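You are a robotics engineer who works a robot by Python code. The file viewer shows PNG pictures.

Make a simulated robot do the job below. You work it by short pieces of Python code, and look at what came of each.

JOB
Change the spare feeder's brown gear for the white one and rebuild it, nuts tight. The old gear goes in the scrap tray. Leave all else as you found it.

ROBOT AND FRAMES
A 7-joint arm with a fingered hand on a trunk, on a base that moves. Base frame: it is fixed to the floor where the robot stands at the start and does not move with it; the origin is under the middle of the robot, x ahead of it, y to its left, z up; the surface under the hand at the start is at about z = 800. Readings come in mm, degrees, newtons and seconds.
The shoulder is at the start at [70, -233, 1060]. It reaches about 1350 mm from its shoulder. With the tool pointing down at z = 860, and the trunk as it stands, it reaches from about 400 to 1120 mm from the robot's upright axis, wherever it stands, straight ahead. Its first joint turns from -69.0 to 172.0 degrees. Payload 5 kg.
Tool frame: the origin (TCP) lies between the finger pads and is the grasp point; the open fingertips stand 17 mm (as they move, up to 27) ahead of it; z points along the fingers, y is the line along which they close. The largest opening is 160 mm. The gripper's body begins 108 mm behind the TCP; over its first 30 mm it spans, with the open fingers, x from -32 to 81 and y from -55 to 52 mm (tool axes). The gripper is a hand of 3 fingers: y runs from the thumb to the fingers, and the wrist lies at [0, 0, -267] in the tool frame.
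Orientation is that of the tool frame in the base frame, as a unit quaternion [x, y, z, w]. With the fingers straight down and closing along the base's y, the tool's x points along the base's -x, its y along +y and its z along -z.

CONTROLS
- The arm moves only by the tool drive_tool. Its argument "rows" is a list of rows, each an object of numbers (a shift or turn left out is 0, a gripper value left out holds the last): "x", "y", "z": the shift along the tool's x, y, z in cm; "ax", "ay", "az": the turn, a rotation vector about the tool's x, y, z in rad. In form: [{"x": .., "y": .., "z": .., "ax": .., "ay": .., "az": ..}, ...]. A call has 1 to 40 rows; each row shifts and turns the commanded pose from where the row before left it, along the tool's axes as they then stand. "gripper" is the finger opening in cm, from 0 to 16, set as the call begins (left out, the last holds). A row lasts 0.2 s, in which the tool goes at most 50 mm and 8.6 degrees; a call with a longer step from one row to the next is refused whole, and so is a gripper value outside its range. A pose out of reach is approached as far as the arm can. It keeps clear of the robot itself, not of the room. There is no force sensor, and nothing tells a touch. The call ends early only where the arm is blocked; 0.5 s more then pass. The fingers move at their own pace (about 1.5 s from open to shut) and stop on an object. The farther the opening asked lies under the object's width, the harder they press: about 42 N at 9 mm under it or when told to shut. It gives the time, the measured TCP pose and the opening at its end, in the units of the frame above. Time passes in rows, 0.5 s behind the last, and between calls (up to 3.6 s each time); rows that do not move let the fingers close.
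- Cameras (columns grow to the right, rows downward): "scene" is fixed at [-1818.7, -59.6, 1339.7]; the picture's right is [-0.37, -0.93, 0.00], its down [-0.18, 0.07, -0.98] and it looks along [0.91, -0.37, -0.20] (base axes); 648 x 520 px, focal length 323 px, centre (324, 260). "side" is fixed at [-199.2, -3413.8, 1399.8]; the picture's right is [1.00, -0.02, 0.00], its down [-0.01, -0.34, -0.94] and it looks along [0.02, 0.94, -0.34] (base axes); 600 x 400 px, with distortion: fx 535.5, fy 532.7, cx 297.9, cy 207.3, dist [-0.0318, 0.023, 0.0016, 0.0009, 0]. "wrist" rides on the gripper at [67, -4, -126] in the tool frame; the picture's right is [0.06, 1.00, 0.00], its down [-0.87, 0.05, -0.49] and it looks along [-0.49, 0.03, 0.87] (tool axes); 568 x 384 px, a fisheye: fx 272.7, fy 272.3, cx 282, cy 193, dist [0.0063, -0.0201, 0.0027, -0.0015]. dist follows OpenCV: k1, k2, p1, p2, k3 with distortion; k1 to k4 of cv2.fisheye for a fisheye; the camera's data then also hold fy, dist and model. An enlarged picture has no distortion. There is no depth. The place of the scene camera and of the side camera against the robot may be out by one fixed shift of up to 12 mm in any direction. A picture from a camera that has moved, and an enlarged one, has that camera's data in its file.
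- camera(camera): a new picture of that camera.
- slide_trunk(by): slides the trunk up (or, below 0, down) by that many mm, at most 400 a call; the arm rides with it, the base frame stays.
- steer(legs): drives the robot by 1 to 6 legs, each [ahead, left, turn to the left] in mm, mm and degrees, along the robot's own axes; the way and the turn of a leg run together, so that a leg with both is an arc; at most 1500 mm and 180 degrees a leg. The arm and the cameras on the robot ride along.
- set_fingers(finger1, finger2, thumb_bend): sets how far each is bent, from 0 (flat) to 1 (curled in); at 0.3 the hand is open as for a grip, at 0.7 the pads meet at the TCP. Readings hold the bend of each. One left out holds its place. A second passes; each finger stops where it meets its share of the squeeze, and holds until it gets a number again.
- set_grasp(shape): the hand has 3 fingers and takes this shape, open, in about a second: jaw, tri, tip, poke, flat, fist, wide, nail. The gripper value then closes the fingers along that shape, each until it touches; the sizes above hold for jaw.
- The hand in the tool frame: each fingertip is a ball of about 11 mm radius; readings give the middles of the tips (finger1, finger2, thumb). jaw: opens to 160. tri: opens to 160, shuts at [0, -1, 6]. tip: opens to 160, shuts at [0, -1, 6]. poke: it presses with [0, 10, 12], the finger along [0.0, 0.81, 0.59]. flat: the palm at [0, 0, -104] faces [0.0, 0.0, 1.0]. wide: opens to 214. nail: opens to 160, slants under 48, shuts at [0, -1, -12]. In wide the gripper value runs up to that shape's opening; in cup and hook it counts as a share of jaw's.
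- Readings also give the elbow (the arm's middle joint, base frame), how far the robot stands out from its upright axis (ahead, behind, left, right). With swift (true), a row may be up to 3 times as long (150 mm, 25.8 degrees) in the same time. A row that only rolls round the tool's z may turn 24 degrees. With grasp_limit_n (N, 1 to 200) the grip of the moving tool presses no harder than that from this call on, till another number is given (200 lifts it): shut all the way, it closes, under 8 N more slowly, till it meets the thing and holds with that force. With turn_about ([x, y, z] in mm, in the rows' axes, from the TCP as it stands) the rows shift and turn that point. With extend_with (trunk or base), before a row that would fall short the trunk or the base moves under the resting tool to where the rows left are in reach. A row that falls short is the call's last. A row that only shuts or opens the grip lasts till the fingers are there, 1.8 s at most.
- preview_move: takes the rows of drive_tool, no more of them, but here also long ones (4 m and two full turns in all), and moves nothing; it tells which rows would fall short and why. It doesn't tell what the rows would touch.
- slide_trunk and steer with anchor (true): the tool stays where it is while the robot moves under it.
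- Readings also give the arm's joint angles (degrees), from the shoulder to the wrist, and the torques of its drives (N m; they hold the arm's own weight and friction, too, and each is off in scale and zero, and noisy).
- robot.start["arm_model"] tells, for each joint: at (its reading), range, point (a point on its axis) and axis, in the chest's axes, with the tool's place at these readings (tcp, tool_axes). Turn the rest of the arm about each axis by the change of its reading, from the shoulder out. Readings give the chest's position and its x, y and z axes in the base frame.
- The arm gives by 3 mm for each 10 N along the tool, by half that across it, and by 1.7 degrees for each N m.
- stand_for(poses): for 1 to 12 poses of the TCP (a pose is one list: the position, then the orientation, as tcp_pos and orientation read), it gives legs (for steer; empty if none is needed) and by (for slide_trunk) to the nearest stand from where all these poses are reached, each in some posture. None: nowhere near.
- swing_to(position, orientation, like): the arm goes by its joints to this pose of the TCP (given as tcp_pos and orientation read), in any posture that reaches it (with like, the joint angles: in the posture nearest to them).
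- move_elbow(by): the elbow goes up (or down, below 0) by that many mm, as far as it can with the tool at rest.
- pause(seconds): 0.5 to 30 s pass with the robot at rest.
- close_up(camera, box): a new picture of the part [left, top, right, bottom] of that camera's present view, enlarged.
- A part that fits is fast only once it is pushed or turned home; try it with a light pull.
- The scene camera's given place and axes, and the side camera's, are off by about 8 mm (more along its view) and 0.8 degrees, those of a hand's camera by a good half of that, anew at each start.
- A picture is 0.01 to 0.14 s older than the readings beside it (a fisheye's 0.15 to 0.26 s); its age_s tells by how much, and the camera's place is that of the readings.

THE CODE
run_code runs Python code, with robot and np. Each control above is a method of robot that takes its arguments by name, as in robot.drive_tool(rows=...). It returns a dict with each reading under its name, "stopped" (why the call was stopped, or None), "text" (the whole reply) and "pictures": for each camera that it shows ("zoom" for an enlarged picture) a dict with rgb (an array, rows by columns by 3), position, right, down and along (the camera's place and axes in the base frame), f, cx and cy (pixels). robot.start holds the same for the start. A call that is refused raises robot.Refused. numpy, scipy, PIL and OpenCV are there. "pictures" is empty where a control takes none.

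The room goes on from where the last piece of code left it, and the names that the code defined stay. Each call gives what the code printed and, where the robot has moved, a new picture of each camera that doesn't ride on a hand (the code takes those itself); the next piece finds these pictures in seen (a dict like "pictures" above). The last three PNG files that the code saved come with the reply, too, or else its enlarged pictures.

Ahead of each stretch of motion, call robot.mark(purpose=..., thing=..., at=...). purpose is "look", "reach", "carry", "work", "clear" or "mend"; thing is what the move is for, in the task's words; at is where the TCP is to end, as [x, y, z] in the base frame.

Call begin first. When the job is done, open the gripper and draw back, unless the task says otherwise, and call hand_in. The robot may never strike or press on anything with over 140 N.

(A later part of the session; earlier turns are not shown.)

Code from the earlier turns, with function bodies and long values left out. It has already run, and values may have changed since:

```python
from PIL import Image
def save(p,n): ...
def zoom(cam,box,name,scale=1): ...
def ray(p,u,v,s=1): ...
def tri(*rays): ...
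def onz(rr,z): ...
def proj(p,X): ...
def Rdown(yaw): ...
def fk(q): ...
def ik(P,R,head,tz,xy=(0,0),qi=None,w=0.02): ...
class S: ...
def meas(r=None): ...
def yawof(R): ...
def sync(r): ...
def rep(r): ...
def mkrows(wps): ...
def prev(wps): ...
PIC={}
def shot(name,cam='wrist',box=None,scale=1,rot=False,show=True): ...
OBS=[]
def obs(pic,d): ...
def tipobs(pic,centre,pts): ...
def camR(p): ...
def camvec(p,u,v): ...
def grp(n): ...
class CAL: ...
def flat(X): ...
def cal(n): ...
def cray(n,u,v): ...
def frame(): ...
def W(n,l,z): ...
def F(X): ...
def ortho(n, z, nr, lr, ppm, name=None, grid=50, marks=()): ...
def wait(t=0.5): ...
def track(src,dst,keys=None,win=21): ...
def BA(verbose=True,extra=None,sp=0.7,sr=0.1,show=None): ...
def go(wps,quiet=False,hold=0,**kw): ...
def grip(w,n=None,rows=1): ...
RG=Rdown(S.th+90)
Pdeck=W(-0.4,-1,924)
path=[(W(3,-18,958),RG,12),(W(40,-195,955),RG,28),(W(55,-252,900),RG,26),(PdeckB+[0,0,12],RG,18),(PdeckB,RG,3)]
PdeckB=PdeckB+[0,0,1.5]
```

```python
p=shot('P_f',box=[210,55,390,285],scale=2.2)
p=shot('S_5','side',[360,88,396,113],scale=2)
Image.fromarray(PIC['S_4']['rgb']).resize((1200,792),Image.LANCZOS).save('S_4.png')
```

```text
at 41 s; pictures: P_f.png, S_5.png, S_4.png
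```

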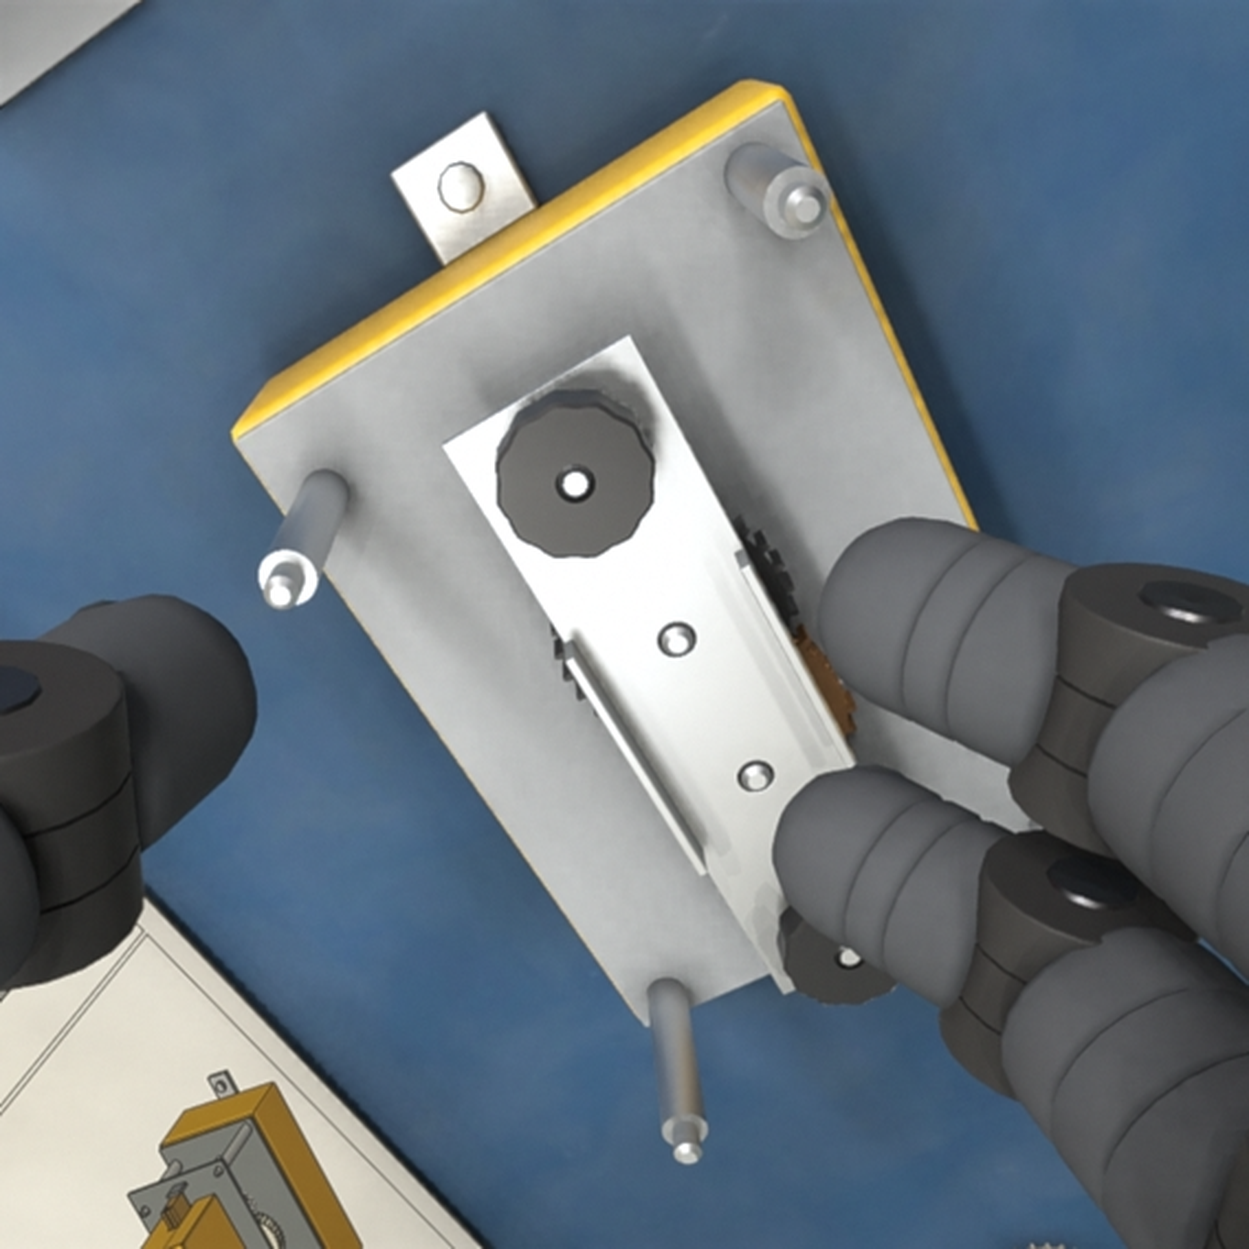

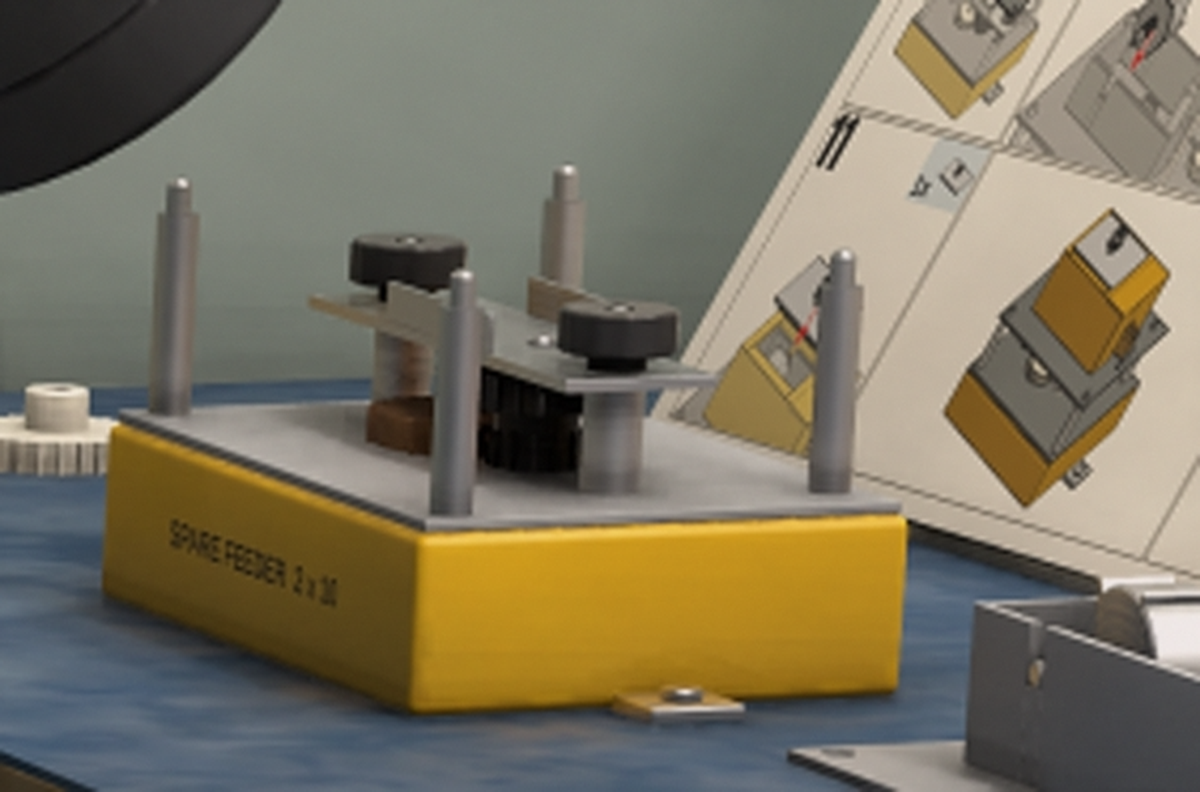

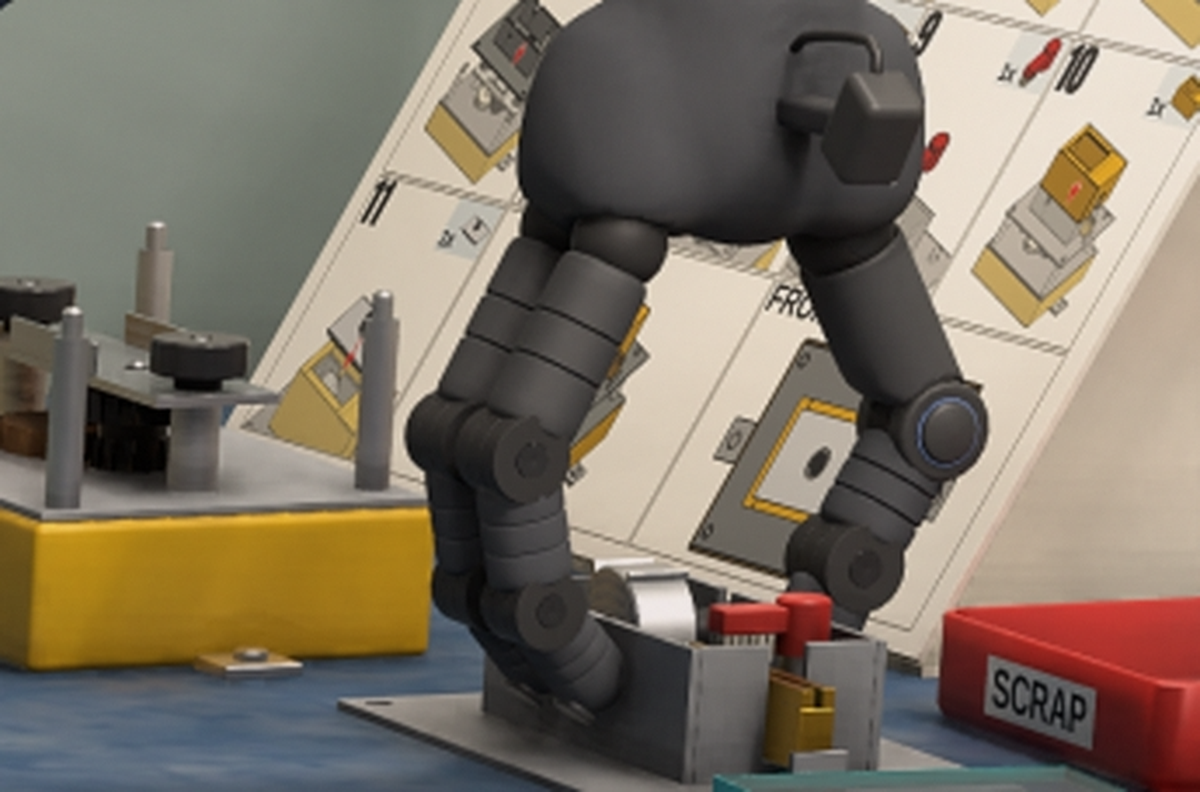

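```python
obs('P_f',dict(pFR=(806,210),pBR=(278,597),pBL=(688,1155),tabB=(391,175),tabF=(485,112),sR=(575,484),sL=(849,958),aR=(677,642),aL=(757,778),brBR=(442,446),brFR=(630,335),brBL=(785,994),plFR=(783,100),plBR=(237,440),plBL=(645,1024),flFR=(741,567),flBR=(567,659),flBL=(703,874)))
obs('S_5',dict(pBL=(565,168),sR=(622,307),sL=(412,239),aR=(543,339),brFL=(309,297),brFR=(566,380),brBR=(718,374),plFL=(119,411),plFR=(426,518),plBR=(901,501),flFL=(389,284),flBL=(530,279)))
obs('C_5',dict(pBR=(923,209),sR=(909,301),sL=(337,382),brFR=(997,366),plFL=(240,638),plFR=(1120,499),plBL=(178,537),flFL=(503,398),flFR=(779,362),flBL=(481,372),flBR=(753,335)))
OBS[:]=[o for o in OBS if o[1] not in('bFL','bFR')]
def flat(X):
    r=[]
    for pre in ('d','p','c','h','pl','fl'):
        z=np.array([X[pre+k][2] for k in('FL','FR','BL','BR') if pre+k in X]); r+=list((z-z.mean())/0.15)
    return r
BA(extra=flat,show=['sR','sL','aR','aL','brFR','brBR','brFL','brBL','plFR','plFL','plBR','plBL','flFL','flFR','flBL','flBR','pFL','pFR','pBL','pBR','tabB','tabF'])
zt=CAL.X['sR'][2]
e=[F(onz(cray('P_f',*a),zt)) for a in [(497,484),(654,480),(577,558),(575,403)]];print(np.array(e))
print('aL',F(onz(cray('P_f',757,778),CAL.X['aR'][2])))
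# finger joints from the side picture (plane l = const)
def onl(rr,l):
    o,d=rr;o=F(o);d=S.RF.inv().apply(d);return o+d*(l-o[1])/d[1]
for k,a,l in [('f dist',(547,610),-252-15-12),('f mid',(531,461),-252-15-13),('t dist',(864,566),-252-12),('t mid',(950,432),-252-14),('f nail',(585,716),-252-15),('f dist L edge',(517,610),-279),('f dist bot',(547,648),-279)]:
    print(k,onl(cray('S_4',*a),l)-[55,-252,831.5])
```

```text
hand-eye [-0.3  -0.89  5.01 -0.34 -0.23 -0.42  0.18] sd [0.44 0.4  1.03 0.1  0.12 0.12 0.33] tipres 1.4
A [ 1.12 -1.36 -0.25  0.09 -0.08 -0.12] rms 1.03 -cmd [ 0.93 -0.1   0.36] -read [ 0.93 -0.1   0.36]
B [-0.48 -0.91  0.04  0.13  0.04 -0.05] rms 0.84 -cmd [ 0.02  0.29 -0.06] -read [ 0.32  0.19 -0.06]
C [-6.41 -3.74 -4.89  0.97 -0.22 -0.54] rms 0.99
D [ 1.24  0.5   1.73 -0.02 -0.1  -1.1 ] rms 0.73 -cmd [0.58 1.23 1.72] -read [0.67 1.38 1.02]
E [ 0.87  0.1   0.72 -0.06 -0.09 -0.04] rms 0.65 -cmd [0.15 0.95 0.96] -read [0.34 1.   0.06]
G [-0.98 -0.49 -0.3   0.01  0.1   0.08] rms 0.69 -cmd [ 0.19  0.96 -0.55] -read [-0.56 -0.65 -0.15]
K [ 0.67 -0.3   0.53 -0.03 -0.03 -0.03] rms 0.61 -cmd [ 0.78 -0.1   0.45] -read [-0.85 -0.3  -0.05]
P [ 0.35 -0.27 -0.16  0.05 -0.02 -0.01] rms 0.58 -cmd [ 1.14  0.71 -0.75] -read [-0.24  0.59 -0.85]
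S [ 3.19  3.71  1.98  0.05 -0.38  0.33] rms 0.6
aR [397.1  327.81 875.74] F [ -0.02 -17.84 875.74] sd [0.44 0.68 1.47] 0.3
brBR [430.27 281.39 874.48] F [ 18.64 -71.75 874.48] sd [0.46 0.57 1.45] 0.5
brFR [394.29 270.92 874.22] F [-18.83 -71.6  874.22] sd [0.44 0.52 1.28] 0.4
flBL [401.52 376.35 882.71] F [ 17.97  27.46 882.71] sd [0.46 0.63 1.24] 0.5
flBR [417.48 323.18 882.64] F [ 18.22 -28.05 882.64] sd [0.44 0.55 1.24] 1.0
flFL [366.79 365.8  882.74] F [-18.32  27.18 882.74] sd [0.91 0.74 1.24] 1.3
flFR [383.42 313.03 882.64] F [-17.32 -28.13 882.64] sd [0.43 0.53 1.24] 0.9
pBL [417.34 434.61 900.66] F [ 49.66  78.85 900.66] sd [0.45 0.67 1.2 ] 1.5
pBR [459.55 292.26 900.79] F [ 49.81 -69.62 900.79] sd [0.42 0.49 1.2 ] 1.7
pFL [322.35 406.49 900.73] F [-49.41  78.79 900.73] sd [0.48 0.63 1.2 ] 2.0
pFR [367.24 254.44 900.75] F [-49.44 -79.74 900.75] sd [0.42 0.47 1.2 ] 1.5
plBL [424.24 444.64 846.19] F [ 59.11  86.51 846.19] sd [0.62 0.81 1.28] 1.6
plBR [473.22 277.76 846.26] F [ 58.8  -87.4  846.26] sd [0.54 0.58 1.28] 0.9
plFL [310.58 411.09 846.28] F [-59.39  86.55 846.28] sd [0.93 0.83 1.28] 0.4
plFR [359.81 244.45 846.33] F [-59.39 -87.22 846.33] sd [0.51 0.54 1.28] 0.9
sL [376.14 399.54 888.93] F [  0.21  56.89 888.93] sd [0.49 0.68 1.25] 0.6
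sR [408.47 289.24 888.77] F [ -0.04 -58.05 888.77] sd [0.42 0.52 1.27] 0.7
tabB [434.41 241.85 806.56] F [  11.41 -110.85  806.56] sd [0.52 0.58 2.13] 0.6
tabF [412.44 235.31 806.06] F [ -11.51 -110.89  806.06] sd [0.49 0.59 2.12] 0.8
[[ 11.18 -64.65 888.77]
 [-11.78 -51.98 888.77]
 [  6.02 -46.49 888.77]
 [ -6.66 -69.78 888.77]]
aL [ -0.29  16.78 875.74]
f dist [-55.81 -27.    14.95]
f mid [-63.92 -28.    54.8 ]
t dist [ 45.75 -12.    20.28]
t mid [ 67.51 -14.    55.58]
f nail [-36.24 -15.   -16.06]
f dist L edge [-64.66 -27.    15.31]
f dist bot [-55.07 -27.     4.82]
at 41 s; pictures: none, as the robot has not moved
```

```python
def tray_(n,u,v):  # ray in the tool frame
    s=PIC[n]['s'];d=CAL.R.apply(camvec(PIC[n],(u+.5)/s-.5,(v+.5)/s-.5));return CAL.t.copy(),d
def onax(rr,i,val):
    o,d=rr;return o+d*(val-o[i])/d[i]
for n,a,b,c in [('L_f',(993,740),(927,928),(214,803)),('G_f',(1027,765),(960,965),(172,832)),('P_f',(1190,598),(1092,882),None)]:
    r1=tray_(n,*a);o,d=tray_(n,*b);X,e=tri(r1,(o+[30,0,0],d));print(n,X,e,None if c is None else onax(tray_(n,*c),2,X[2]))
    if n=='L_f':
        print([onax(tray_(n,*q),0,X[0]-1) for q in [(905,745),(1076,762),(975,715),(1010,775)]])
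        T_=onax(tray_(n,*c),2,X[2]);print([onax(tray_(n,*q),0,T_[0]-1) for q in [(118,820),(310,808),(220,770)]])
```

```text
L_f [ 26.33  54.78 -13.91] [0.14, 0.14] [  9.91 -48.29 -13.91]
[array([ 25.33,  43.08, -15.23]), array([ 25.33,  64.61, -17.3 ]), array([25.33, 57.94, -1.73]), array([ 25.33,  53.43, -22.96])]
[array([  8.91, -59.5 , -18.52]), array([  8.91, -35.8 , -11.75]), array([  8.91, -51.78,  -1.32])]
G_f [ 26.17  56.07 -13.77] [0.1, 0.1] [  9.48 -51.15 -13.77]
P_f [ 27.32  55.47 -16.02] [0.02, 0.02] None
at 41 s; pictures: none, as the robot has not moved
```

```python
SR=CAL.X['sR'].copy();SL=CAL.X['sL'].copy()
CO=np.array([0.7,0.4,0.0])   # true minus commanded, near the feeder
def nutpose(c,yaw,z,off=(0,2.5)):
    R=Rdown(yaw);P=np.array([c[0],c[1],z])-R.apply([off[0],off[1],0])-CO;return P,R
P1,R1=nutpose(SR,-26,922)
path=[(P1+[0,0,6],Rdown(-20),12),(P1,R1,6,4)]
prev(path)
robot.mark(purpose='reach',thing="right thumb nut",at=list(nutpose(SR,-26,893)[0]))
r=go(path,gripper=3.0,hold=2)
print(r['fingertips'])
p=shot('Q',scale=2)
p=shot('Q_f',box=[150,40,420,300],scale=2.2)
```

```text
14 every row is in reach
fingertips at the last pose, as now bent (base frame): [[412.0, 329.0, 916.0], [439.0, 316.0, 916.0], [390.0, 249.0, 917.0]]
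t 44.4 P [407.8 286.4 922.6] err [ 1.1 -0.2  0.6] yaw -26.2 rerr [ 0.1 -0.  -0.2] w 30.4 stop None 
   q [128.6, 22.3, -105.5, 123.9, -69.6, 29.1, 167.8] tq [45.79, 3.81, 13.04, -4.22, 0.43, 0.09, 0.05]
[[15.0, 24.6, 6.4], [-15.1, 25.7, 6.6], [0.0, -27.6, 4.5]]
at 44 s; pictures: scene, side, Q.png, Q_f.png
```

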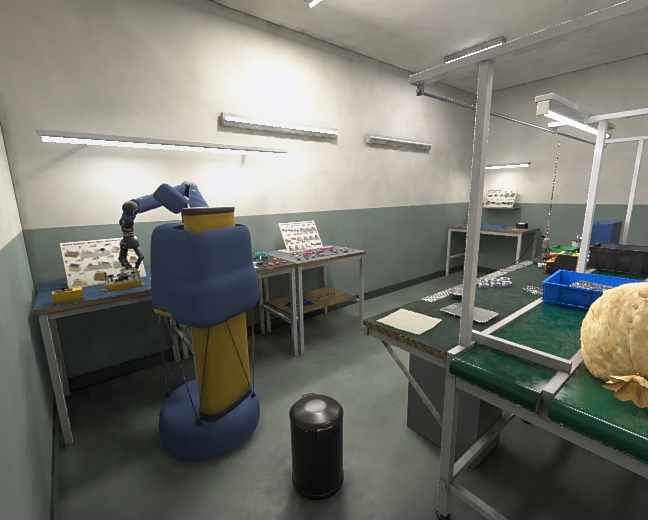

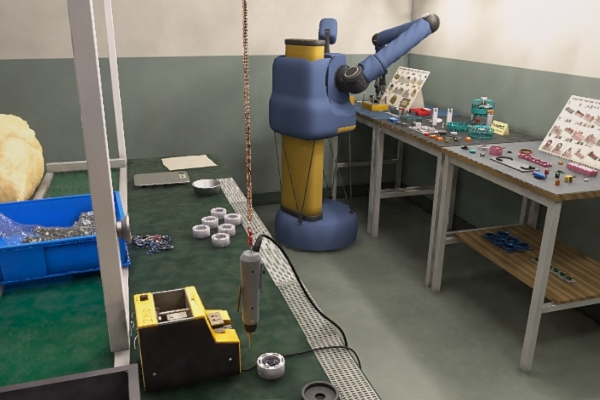

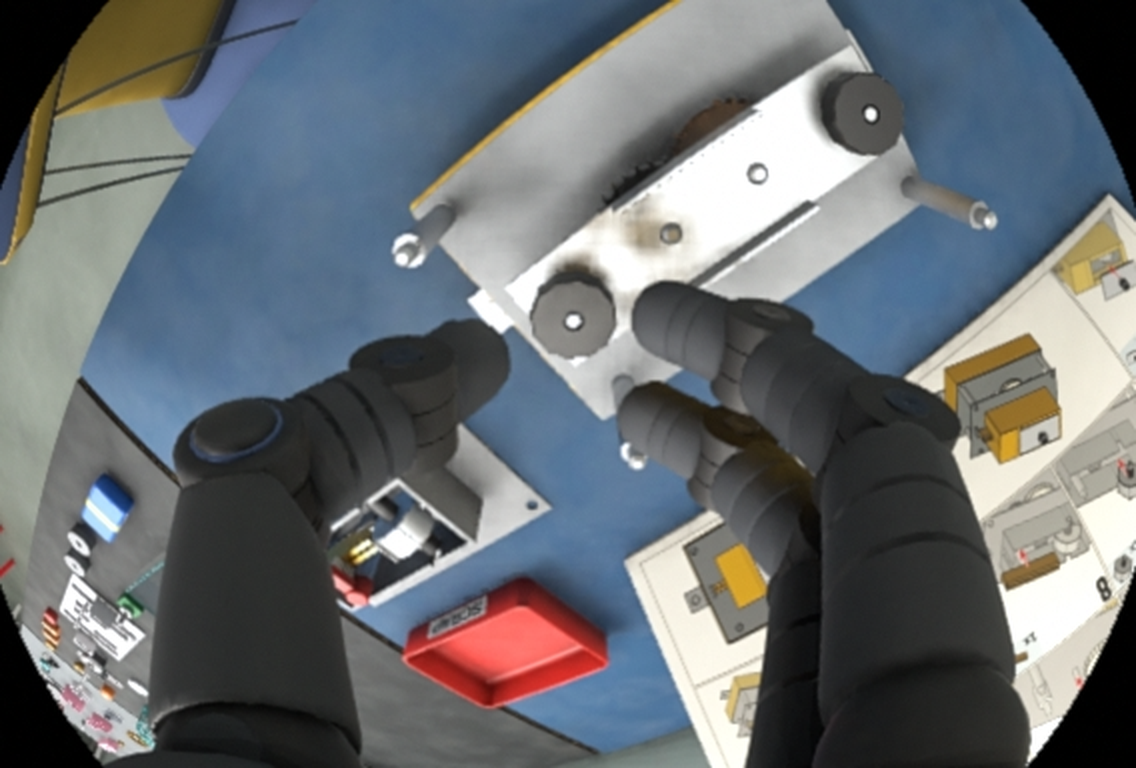

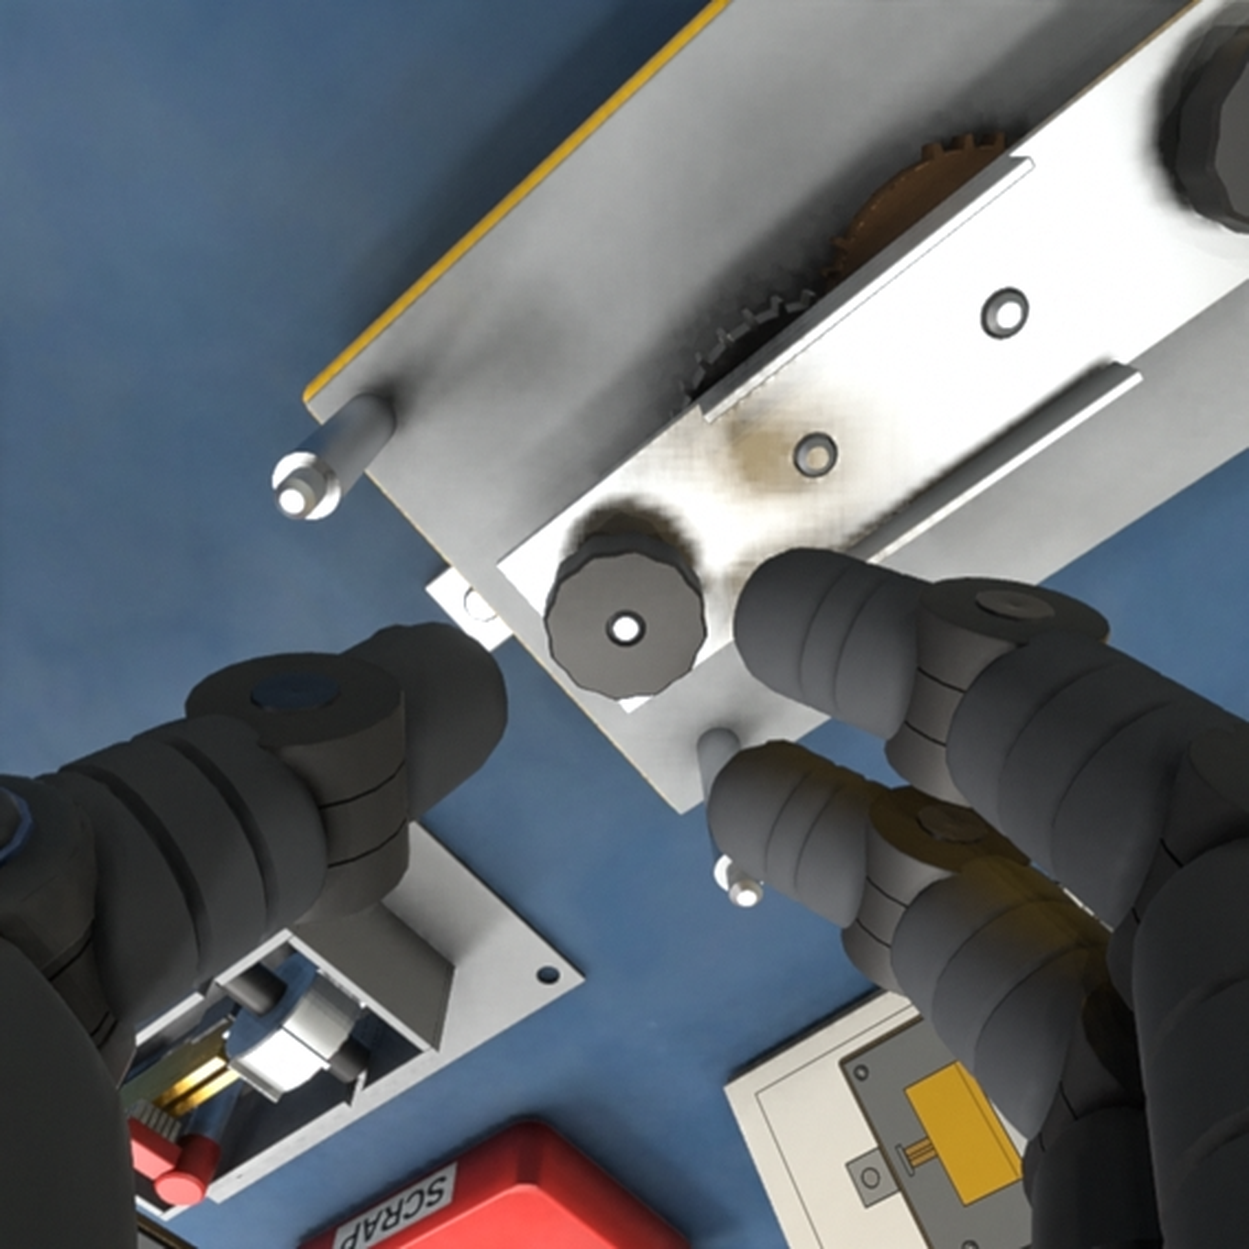

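```python
obs('Q_f',dict(pFR=(291,500),pBR=(746,898),sR=(624,629),aR=(816,457),aL=(1009,315),brFR=(497,567),brBR=(628,712),plBR=(680,814),tabF=(425,588),flFR=(705,417),flFL=(1031,160),flBL=(1140,376)))
tipobs('Q_f',[15,25.5,6.3],[(805,548),(768,560),(743,585),(734,622),(743,655),(760,680)])
tipobs('Q_f',[-15,25.5,6.3],[(775,741),(742,749),(718,770),(708,803),(715,835)])
tipobs('Q_f',[0,-26.8,4.8],[(440,622),(475,636),(500,665),(508,705),(500,735),(480,762)])
p=shot('Q_g',box=[370,0,520,130],scale=2)
BA(extra=flat,show=['sR','sL','aR','aL','brFR','brBR','plBR','flFL','flFR','flBL','pFL','pFR','pBL','pBR'])
```

```text
hand-eye [-0.19 -0.93  4.27 -0.32 -0.23 -0.42 -0.09] sd [0.34 0.32 0.69 0.08 0.1  0.11 0.2 ] tipres 1.5
A [ 1.07 -1.53 -0.19  0.07 -0.09 -0.16] rms 1.01 -cmd [ 0.88 -0.27  0.42] -read [ 0.88 -0.27  0.42]
B [-0.62 -1.05  0.09  0.12  0.05 -0.09] rms 0.83 -cmd [-0.12  0.16 -0.01] -read [ 0.18  0.06 -0.01]
C [-7.38 -2.93 -4.31  0.97 -0.22 -0.57] rms 0.99
D [ 1.    0.34  1.77 -0.02 -0.09 -1.14] rms 0.75 -cmd [0.34 1.08 1.76] -read [0.43 1.23 1.06]
E [ 0.63 -0.05  0.76 -0.06 -0.07 -0.07] rms 0.67 -cmd [-0.1  0.8  1. ] -read [0.1  0.85 0.1 ]
G [-1.25 -0.67 -0.29  0.01  0.11  0.05] rms 0.7 -cmd [-0.07  0.78 -0.54] -read [-0.82 -0.84 -0.14]
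K [ 0.41 -0.46  0.56 -0.04 -0.02 -0.06] rms 0.63 -cmd [ 0.52 -0.26  0.48] -read [-1.11 -0.46 -0.02]
P [ 0.16 -0.44 -0.09  0.04 -0.02 -0.05] rms 0.97 -cmd [ 0.95  0.54 -0.67] -read [-0.43  0.42 -0.77]
Q [ 1.38  0.21 -0.5  -0.02  0.01  0.14] rms 0.84 -cmd [1.93 0.95 0.62] -read [0.8  1.14 0.02]
S [ 1.94  3.01  2.15  0.06 -0.38  0.32] rms 0.62
aL [387.05 360.92 876.46] F [ -0.27  16.77 876.46] sd [0.39 0.57 1.26] 1.5
aR [396.88 327.59 876.26] F [ -0.29 -17.99 876.26] sd [0.36 0.41 1.02] 0.3
brBR [430.05 281.19 874.66] F [ 18.38 -71.89 874.66] sd [0.39 0.38 0.99] 0.8
brFR [394.26 270.6  875.03] F [-18.95 -71.9  875.03] sd [0.37 0.38 0.95] 1.2
flBL [401.47 375.87 883.35] F [ 17.79  27.02 883.35] sd [0.39 0.47 0.91] 1.1
flFL [366.98 365.76 883.35] F [-18.15  27.09 883.35] sd [0.41 0.47 0.91] 1.2
flFR [382.73 312.81 883.21] F [-18.05 -28.15 883.21] sd [0.38 0.38 0.91] 2.4
pBL [417.18 434.31 901.32] F [ 49.41  78.61 901.32] sd [0.41 0.55 0.87] 1.5
pBR [459.34 291.88 901.47] F [ 49.5  -69.93 901.47] sd [0.37 0.37 0.87] 1.8
pFL [322.14 406.23 901.39] F [-49.69  78.61 901.39] sd [0.43 0.51 0.87] 2.0
pFR [366.94 254.1  901.4 ] F [-49.83 -79.98 901.4 ] sd [0.36 0.36 0.86] 1.6
plBR [473.07 277.41 846.9 ] F [ 58.56 -87.69 846.9 ] sd [0.46 0.44 0.96] 0.8
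sL [375.97 399.28 889.58] F [ -0.03  56.69 889.58] sd [0.44 0.58 0.94] 0.6
sR [408.19 288.98 889.28] F [ -0.38 -58.22 889.28] sd [0.36 0.37 0.92] 0.8
at 44 s; pictures: Q_g.png
```

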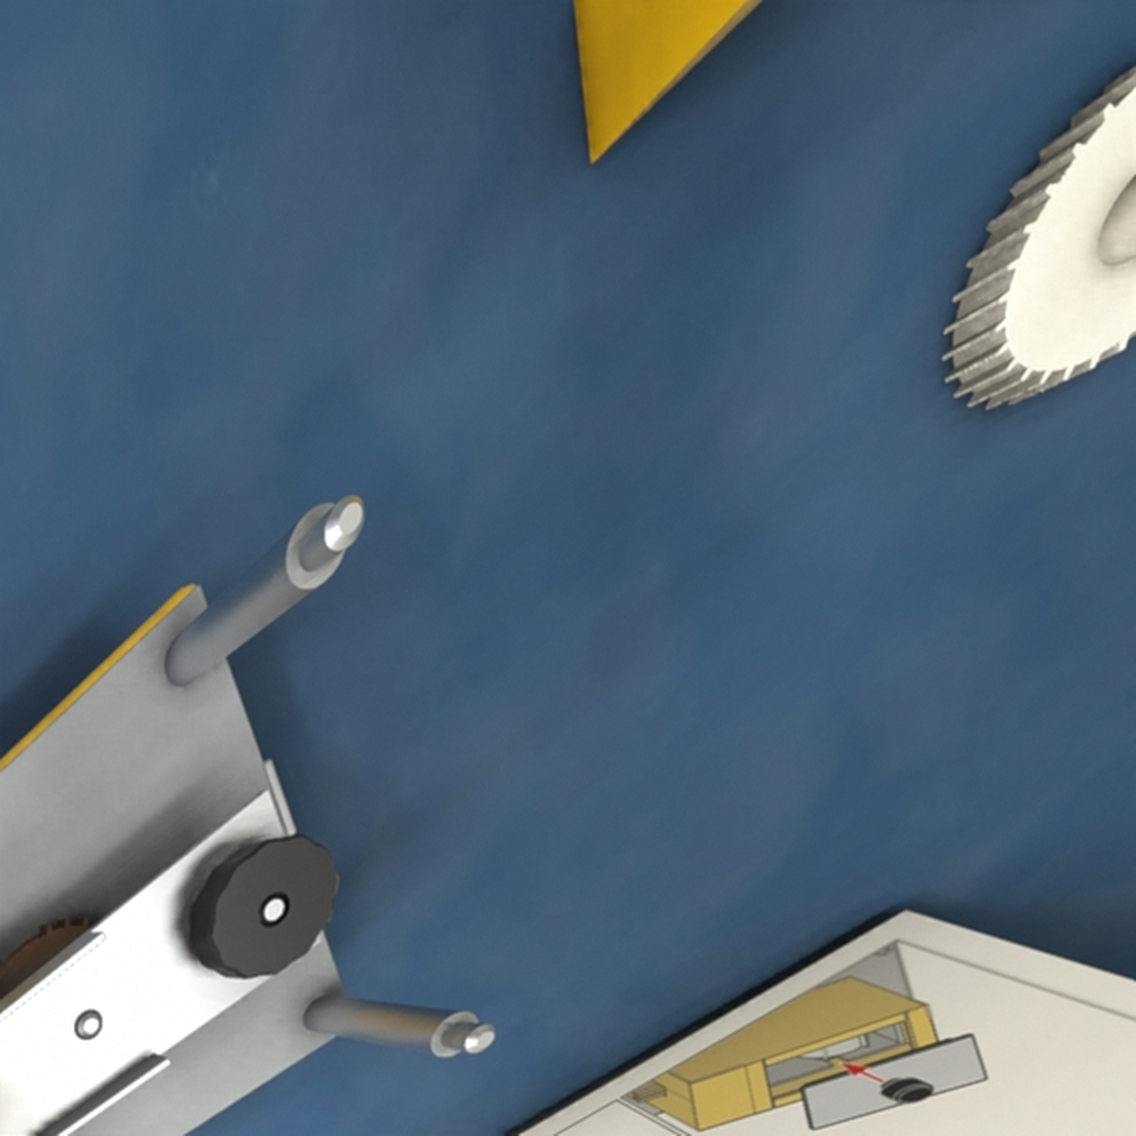

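```python
obs('Q_g',dict(pFL=(350,517),pBL=(481,1039),sL=(274,910),aL=(91,1025),plFL=(198,586),brFL=(267,791)))
BA(extra=flat,show=['sR','sL','aR','aL'],verbose=False)
SR=CAL.X['sR'].copy();SL=CAL.X['sL'].copy()
Pt,Rt=CAL.T['Q'];print('nut in tool',Rt.inv().apply(SR-Pt),'true-cmd',Pt-S.P,SR,SL)
CO=np.array([1.4,0.7,0.0])
OFF=(0,2.2)
ZN=893.4
def nutpose(c,yaw,z,off=None):
    off=OFF if off is None else off
    R=Rdown(yaw);P=np.array([c[0],c[1],z])-R.apply([off[0],off[1],0])-CO;return P,R
def arc(c,y0,y1,z0,z1,n,zs=None):
    return [nutpose(c,y0+(y1-y0)*i/n,(z0+(z1-z0)*i/n) if zs is None else zs[i-1])+(50,8.55) for i in range(1,n+1)]
r=go([nutpose(SR,-26,ZN+8)+(11,),nutpose(SR,-26,ZN)+(4,)])
r=grip(0,35)
p=shot('R0',box=[215,115,365,265],scale=2)
p=shot('S_6','side',[360,82,400,112],scale=2)
```

```text
nut in tool [ 1.01  1.06 33.34] true-cmd [1.91 0.93 0.6 ] [408.18 288.97 889.26] [375.87 399.27 889.51]
t 45.7 P [407.6 286.4 893.7] err [1.8 0.1 0.3] yaw -26.2 rerr [ 0.   0.  -0.2] w 30.4 stop None 
   q [126.2, 22.0, -106.2, 124.7, -69.1, 26.1, 168.6] tq [48.06, 2.88, 12.97, -2.83, 0.47, 0.06, 0.17]
t 46.9 P [407.3 286.6 892.6] err [ 1.5  0.3 -0.8] yaw -26.1 rerr [ 0.   0.  -0.1] w 18.0 stop None 
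   q [126.2, 22.0, -106.2, 124.8, -69.1, 26.1, 168.6] tq [47.01, 4.25, 12.74, -4.4, 0.36, -0.46, 0.15]
   tips [[15.5, 17.3, 4.7], [-14.6, 17.7, 6.6], [0.5, -18.1, 3.7]] [0.67, 0.66, 0.66]
at 47 s; pictures: scene, side, R0.png, S_6.png
```

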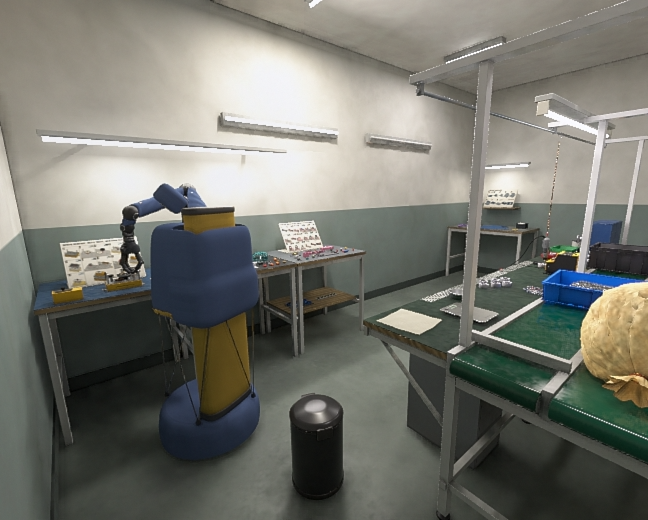

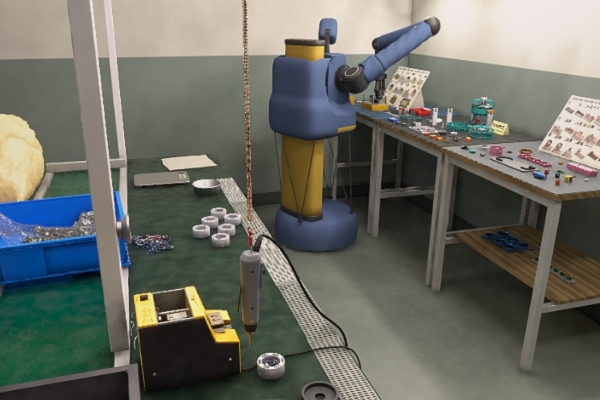

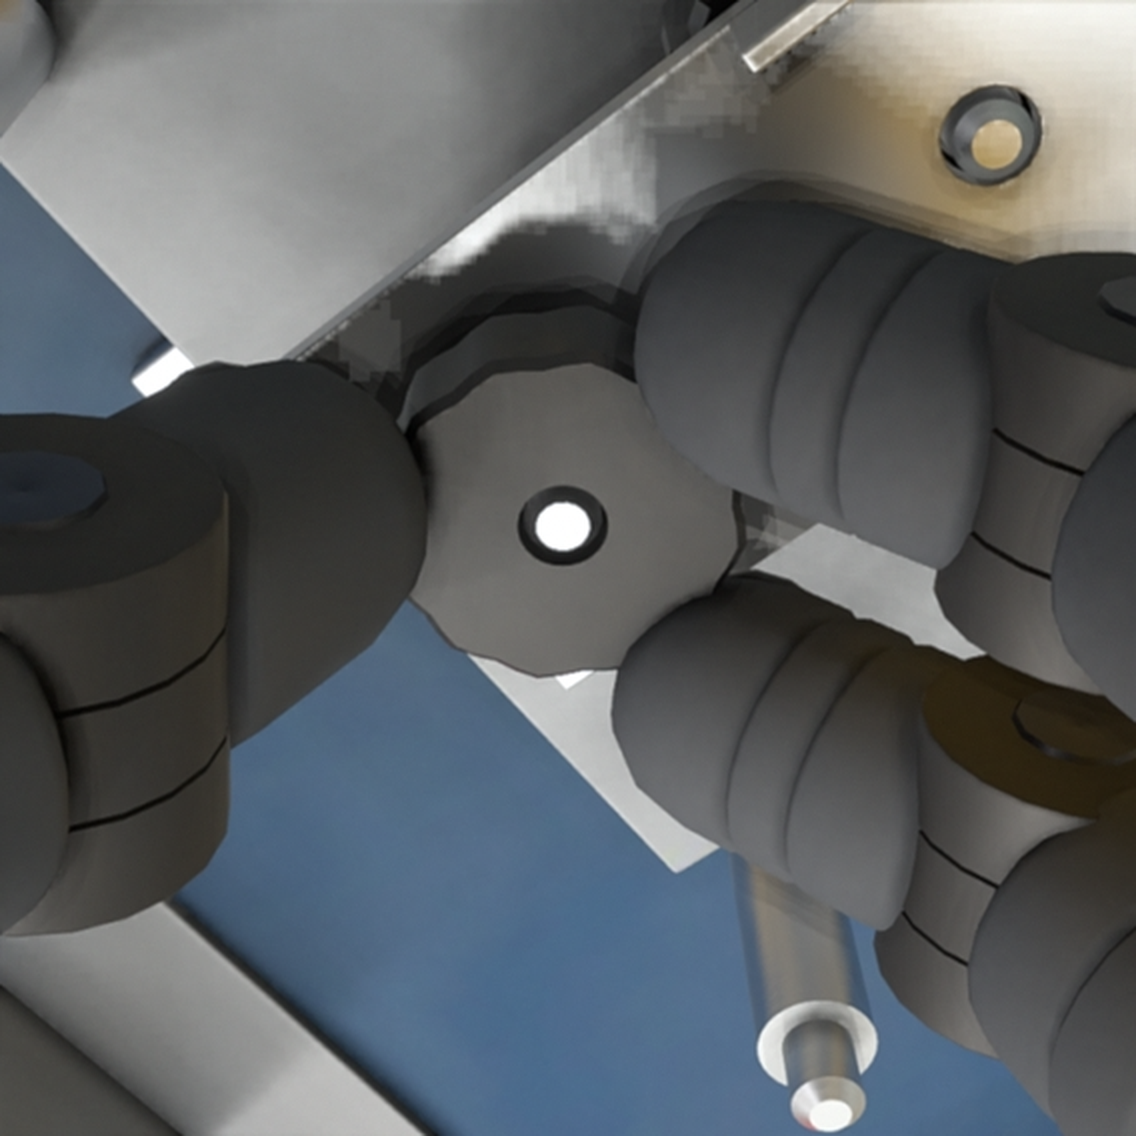

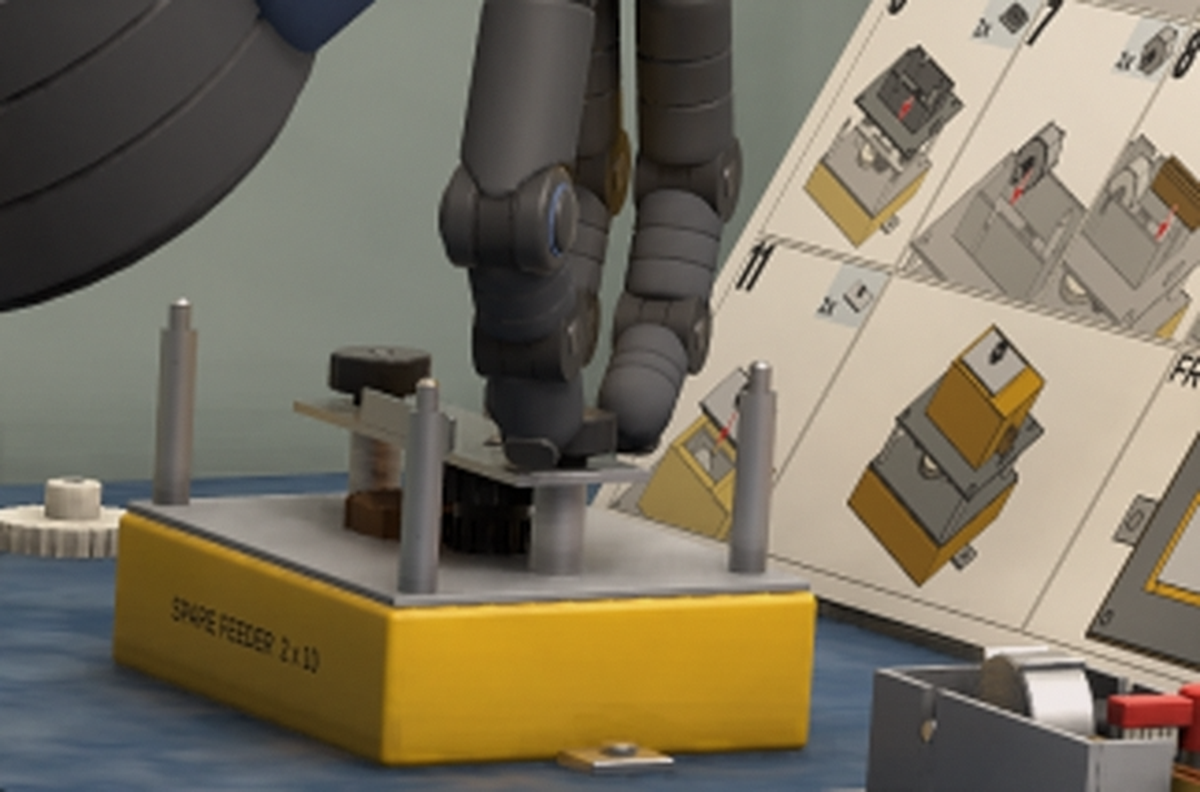

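```python
print(onax(tray_('R0',563,527),2,4.3))
robot.mark(purpose='work',thing="right thumb nut",at=list(nutpose(SR,64,ZN)[0]))
r=go(arc(SR,-26,64,ZN,ZN+0.3,11),hold=1)
print(r['fingertips'])
p=shot('R1',box=[215,115,365,265],scale=2)
p=shot('S_7','side',[360,82,400,112],scale=2)
p=shot('C_6','scene',[98,258,148,298],scale=2)
```

```text
[0.28 2.89 4.3 ]
t 49.5 P [410.2 287.5 897.5] err [1.4 0.2 3.8] yaw 63.8 rerr [-0.  -0.2 -0.2] w 15.3 stop None 
   q [130.4, 20.9, -111.0, 124.5, -64.1, 27.6, 78.9] tq [40.2, 2.62, 8.24, -2.01, 0.17, 0.1, 0.11]
[[15.7, 14.8, 4.8], [-15.3, 15.4, 4.5], [0.7, -10.4, -0.4]]
at 50 s; pictures: scene, side, R1.png, S_7.png, C_6.png
```

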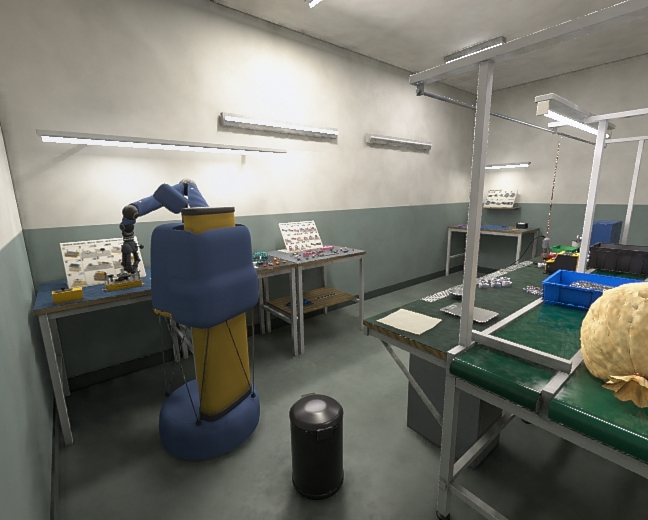

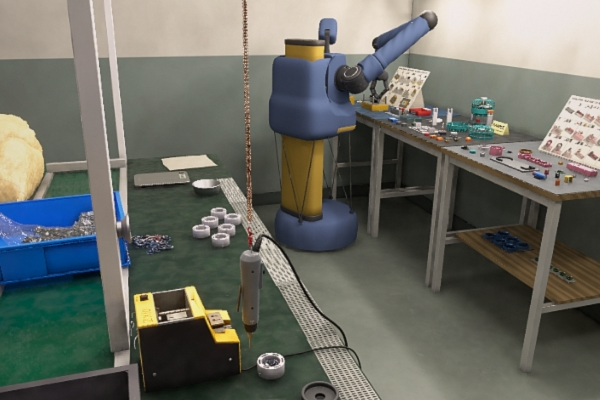

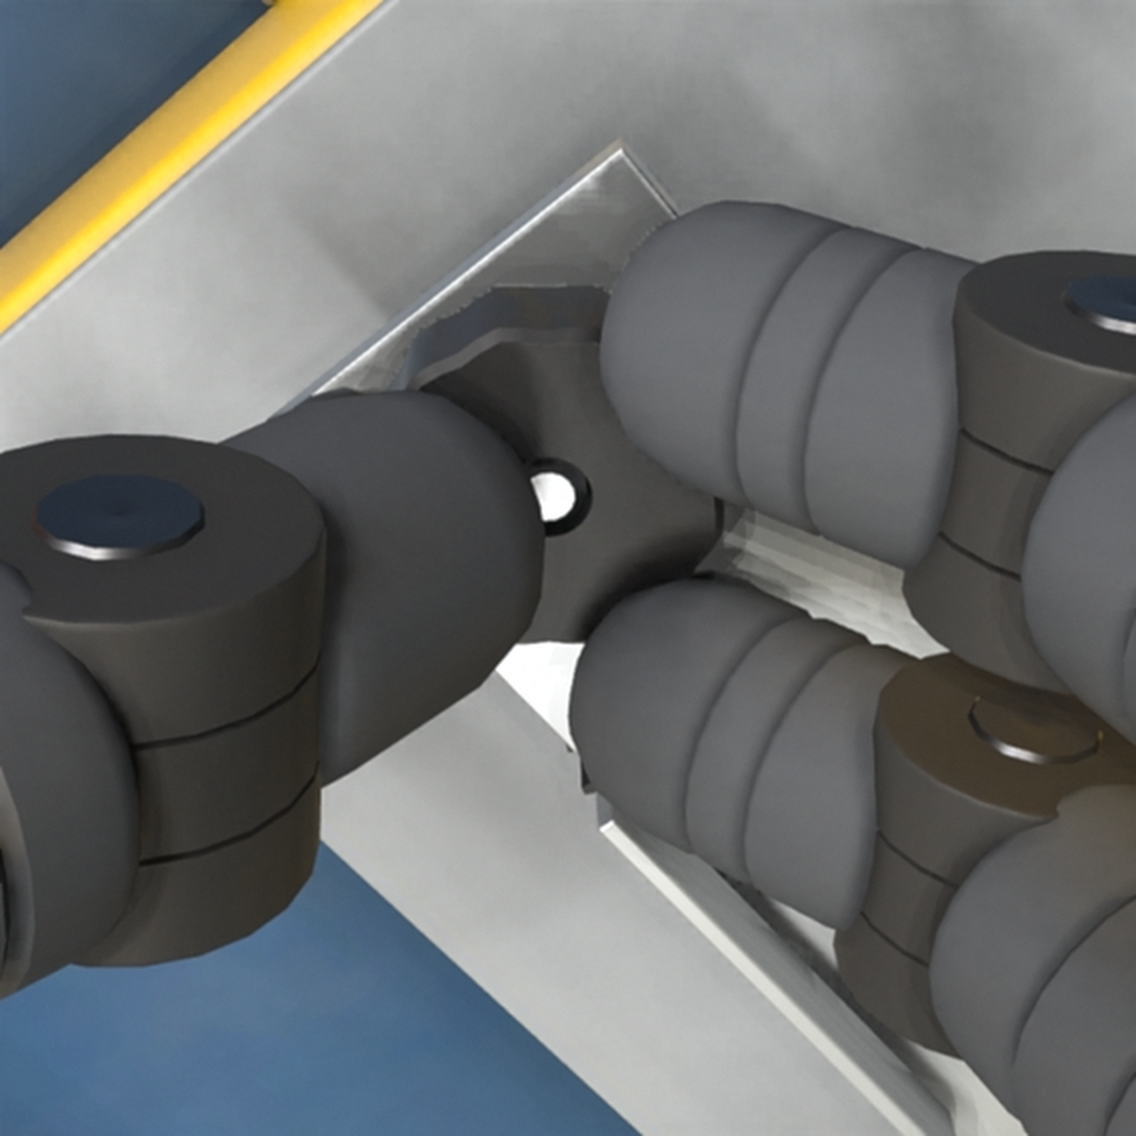

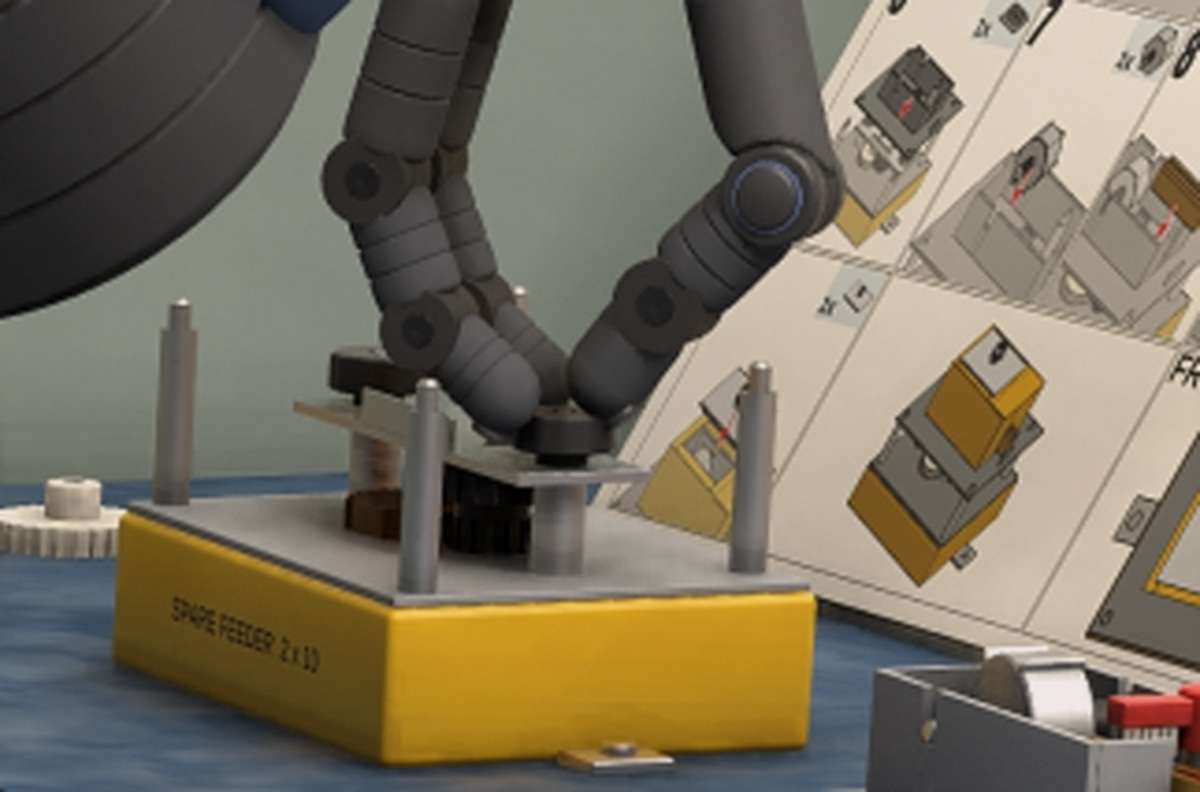

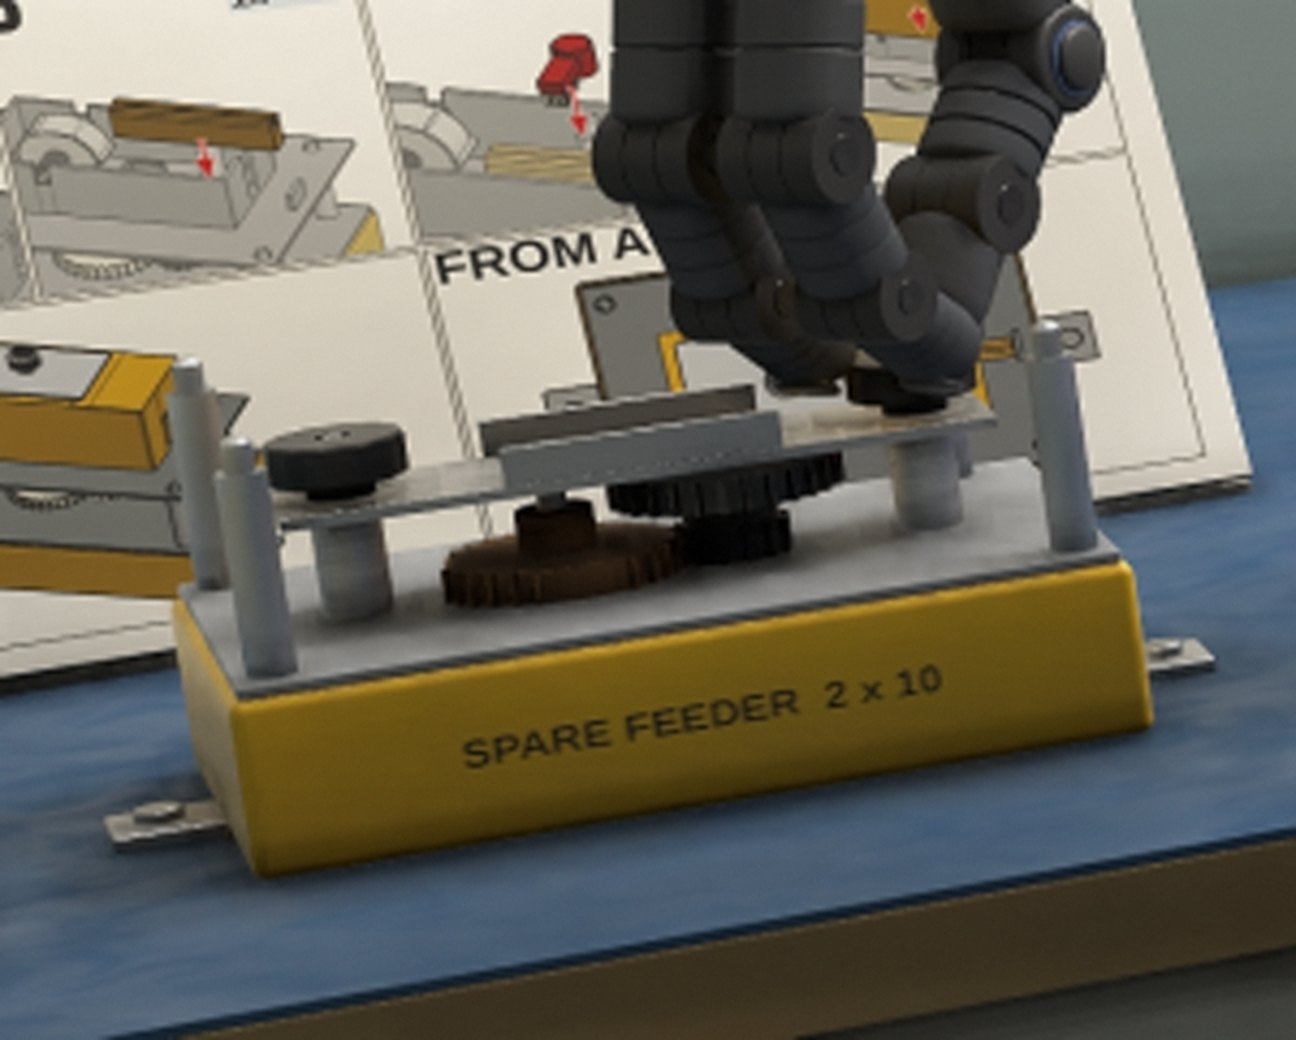

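```python
robot.mark(purpose='mend',thing="right thumb nut",at=list(nutpose(SR,64,ZN+4)[0]))
r=go([nutpose(SR,64,ZN+4)+(2,)],gripper=2.8,hold=2)
print(r['fingertips'])
p=shot('R2',box=[243,135,337,229],scale=2)
p=shot('S_8','side',[360,88,396,113],scale=2)
a=np.asarray(PIC['S_5']['rgb']).astype('uint8')[130:200,260:360];b=np.asarray(p['rgb']).astype('uint8')[130:200,260:360]
Image.fromarray(np.hstack([a,b])).resize((1400,490),Image.LANCZOS).save('cmp.png')
```

```text
t 50.7 P [409.3 287.  897.6] err [ 0.5 -0.3  0.2] yaw 63.8 rerr [-0.1 -0.1 -0.2] w 28.6 stop None 
   q [130.4, 21.0, -110.9, 124.6, -64.1, 27.7, 78.9] tq [46.68, 3.28, 13.38, -3.67, 0.22, 0.0, 0.09]
[[15.0, 25.2, 6.6], [-14.9, 25.6, 5.9], [0.2, -27.6, 4.3]]
at 51 s; pictures: scene, side, R2.png, S_8.png, cmp.png
```

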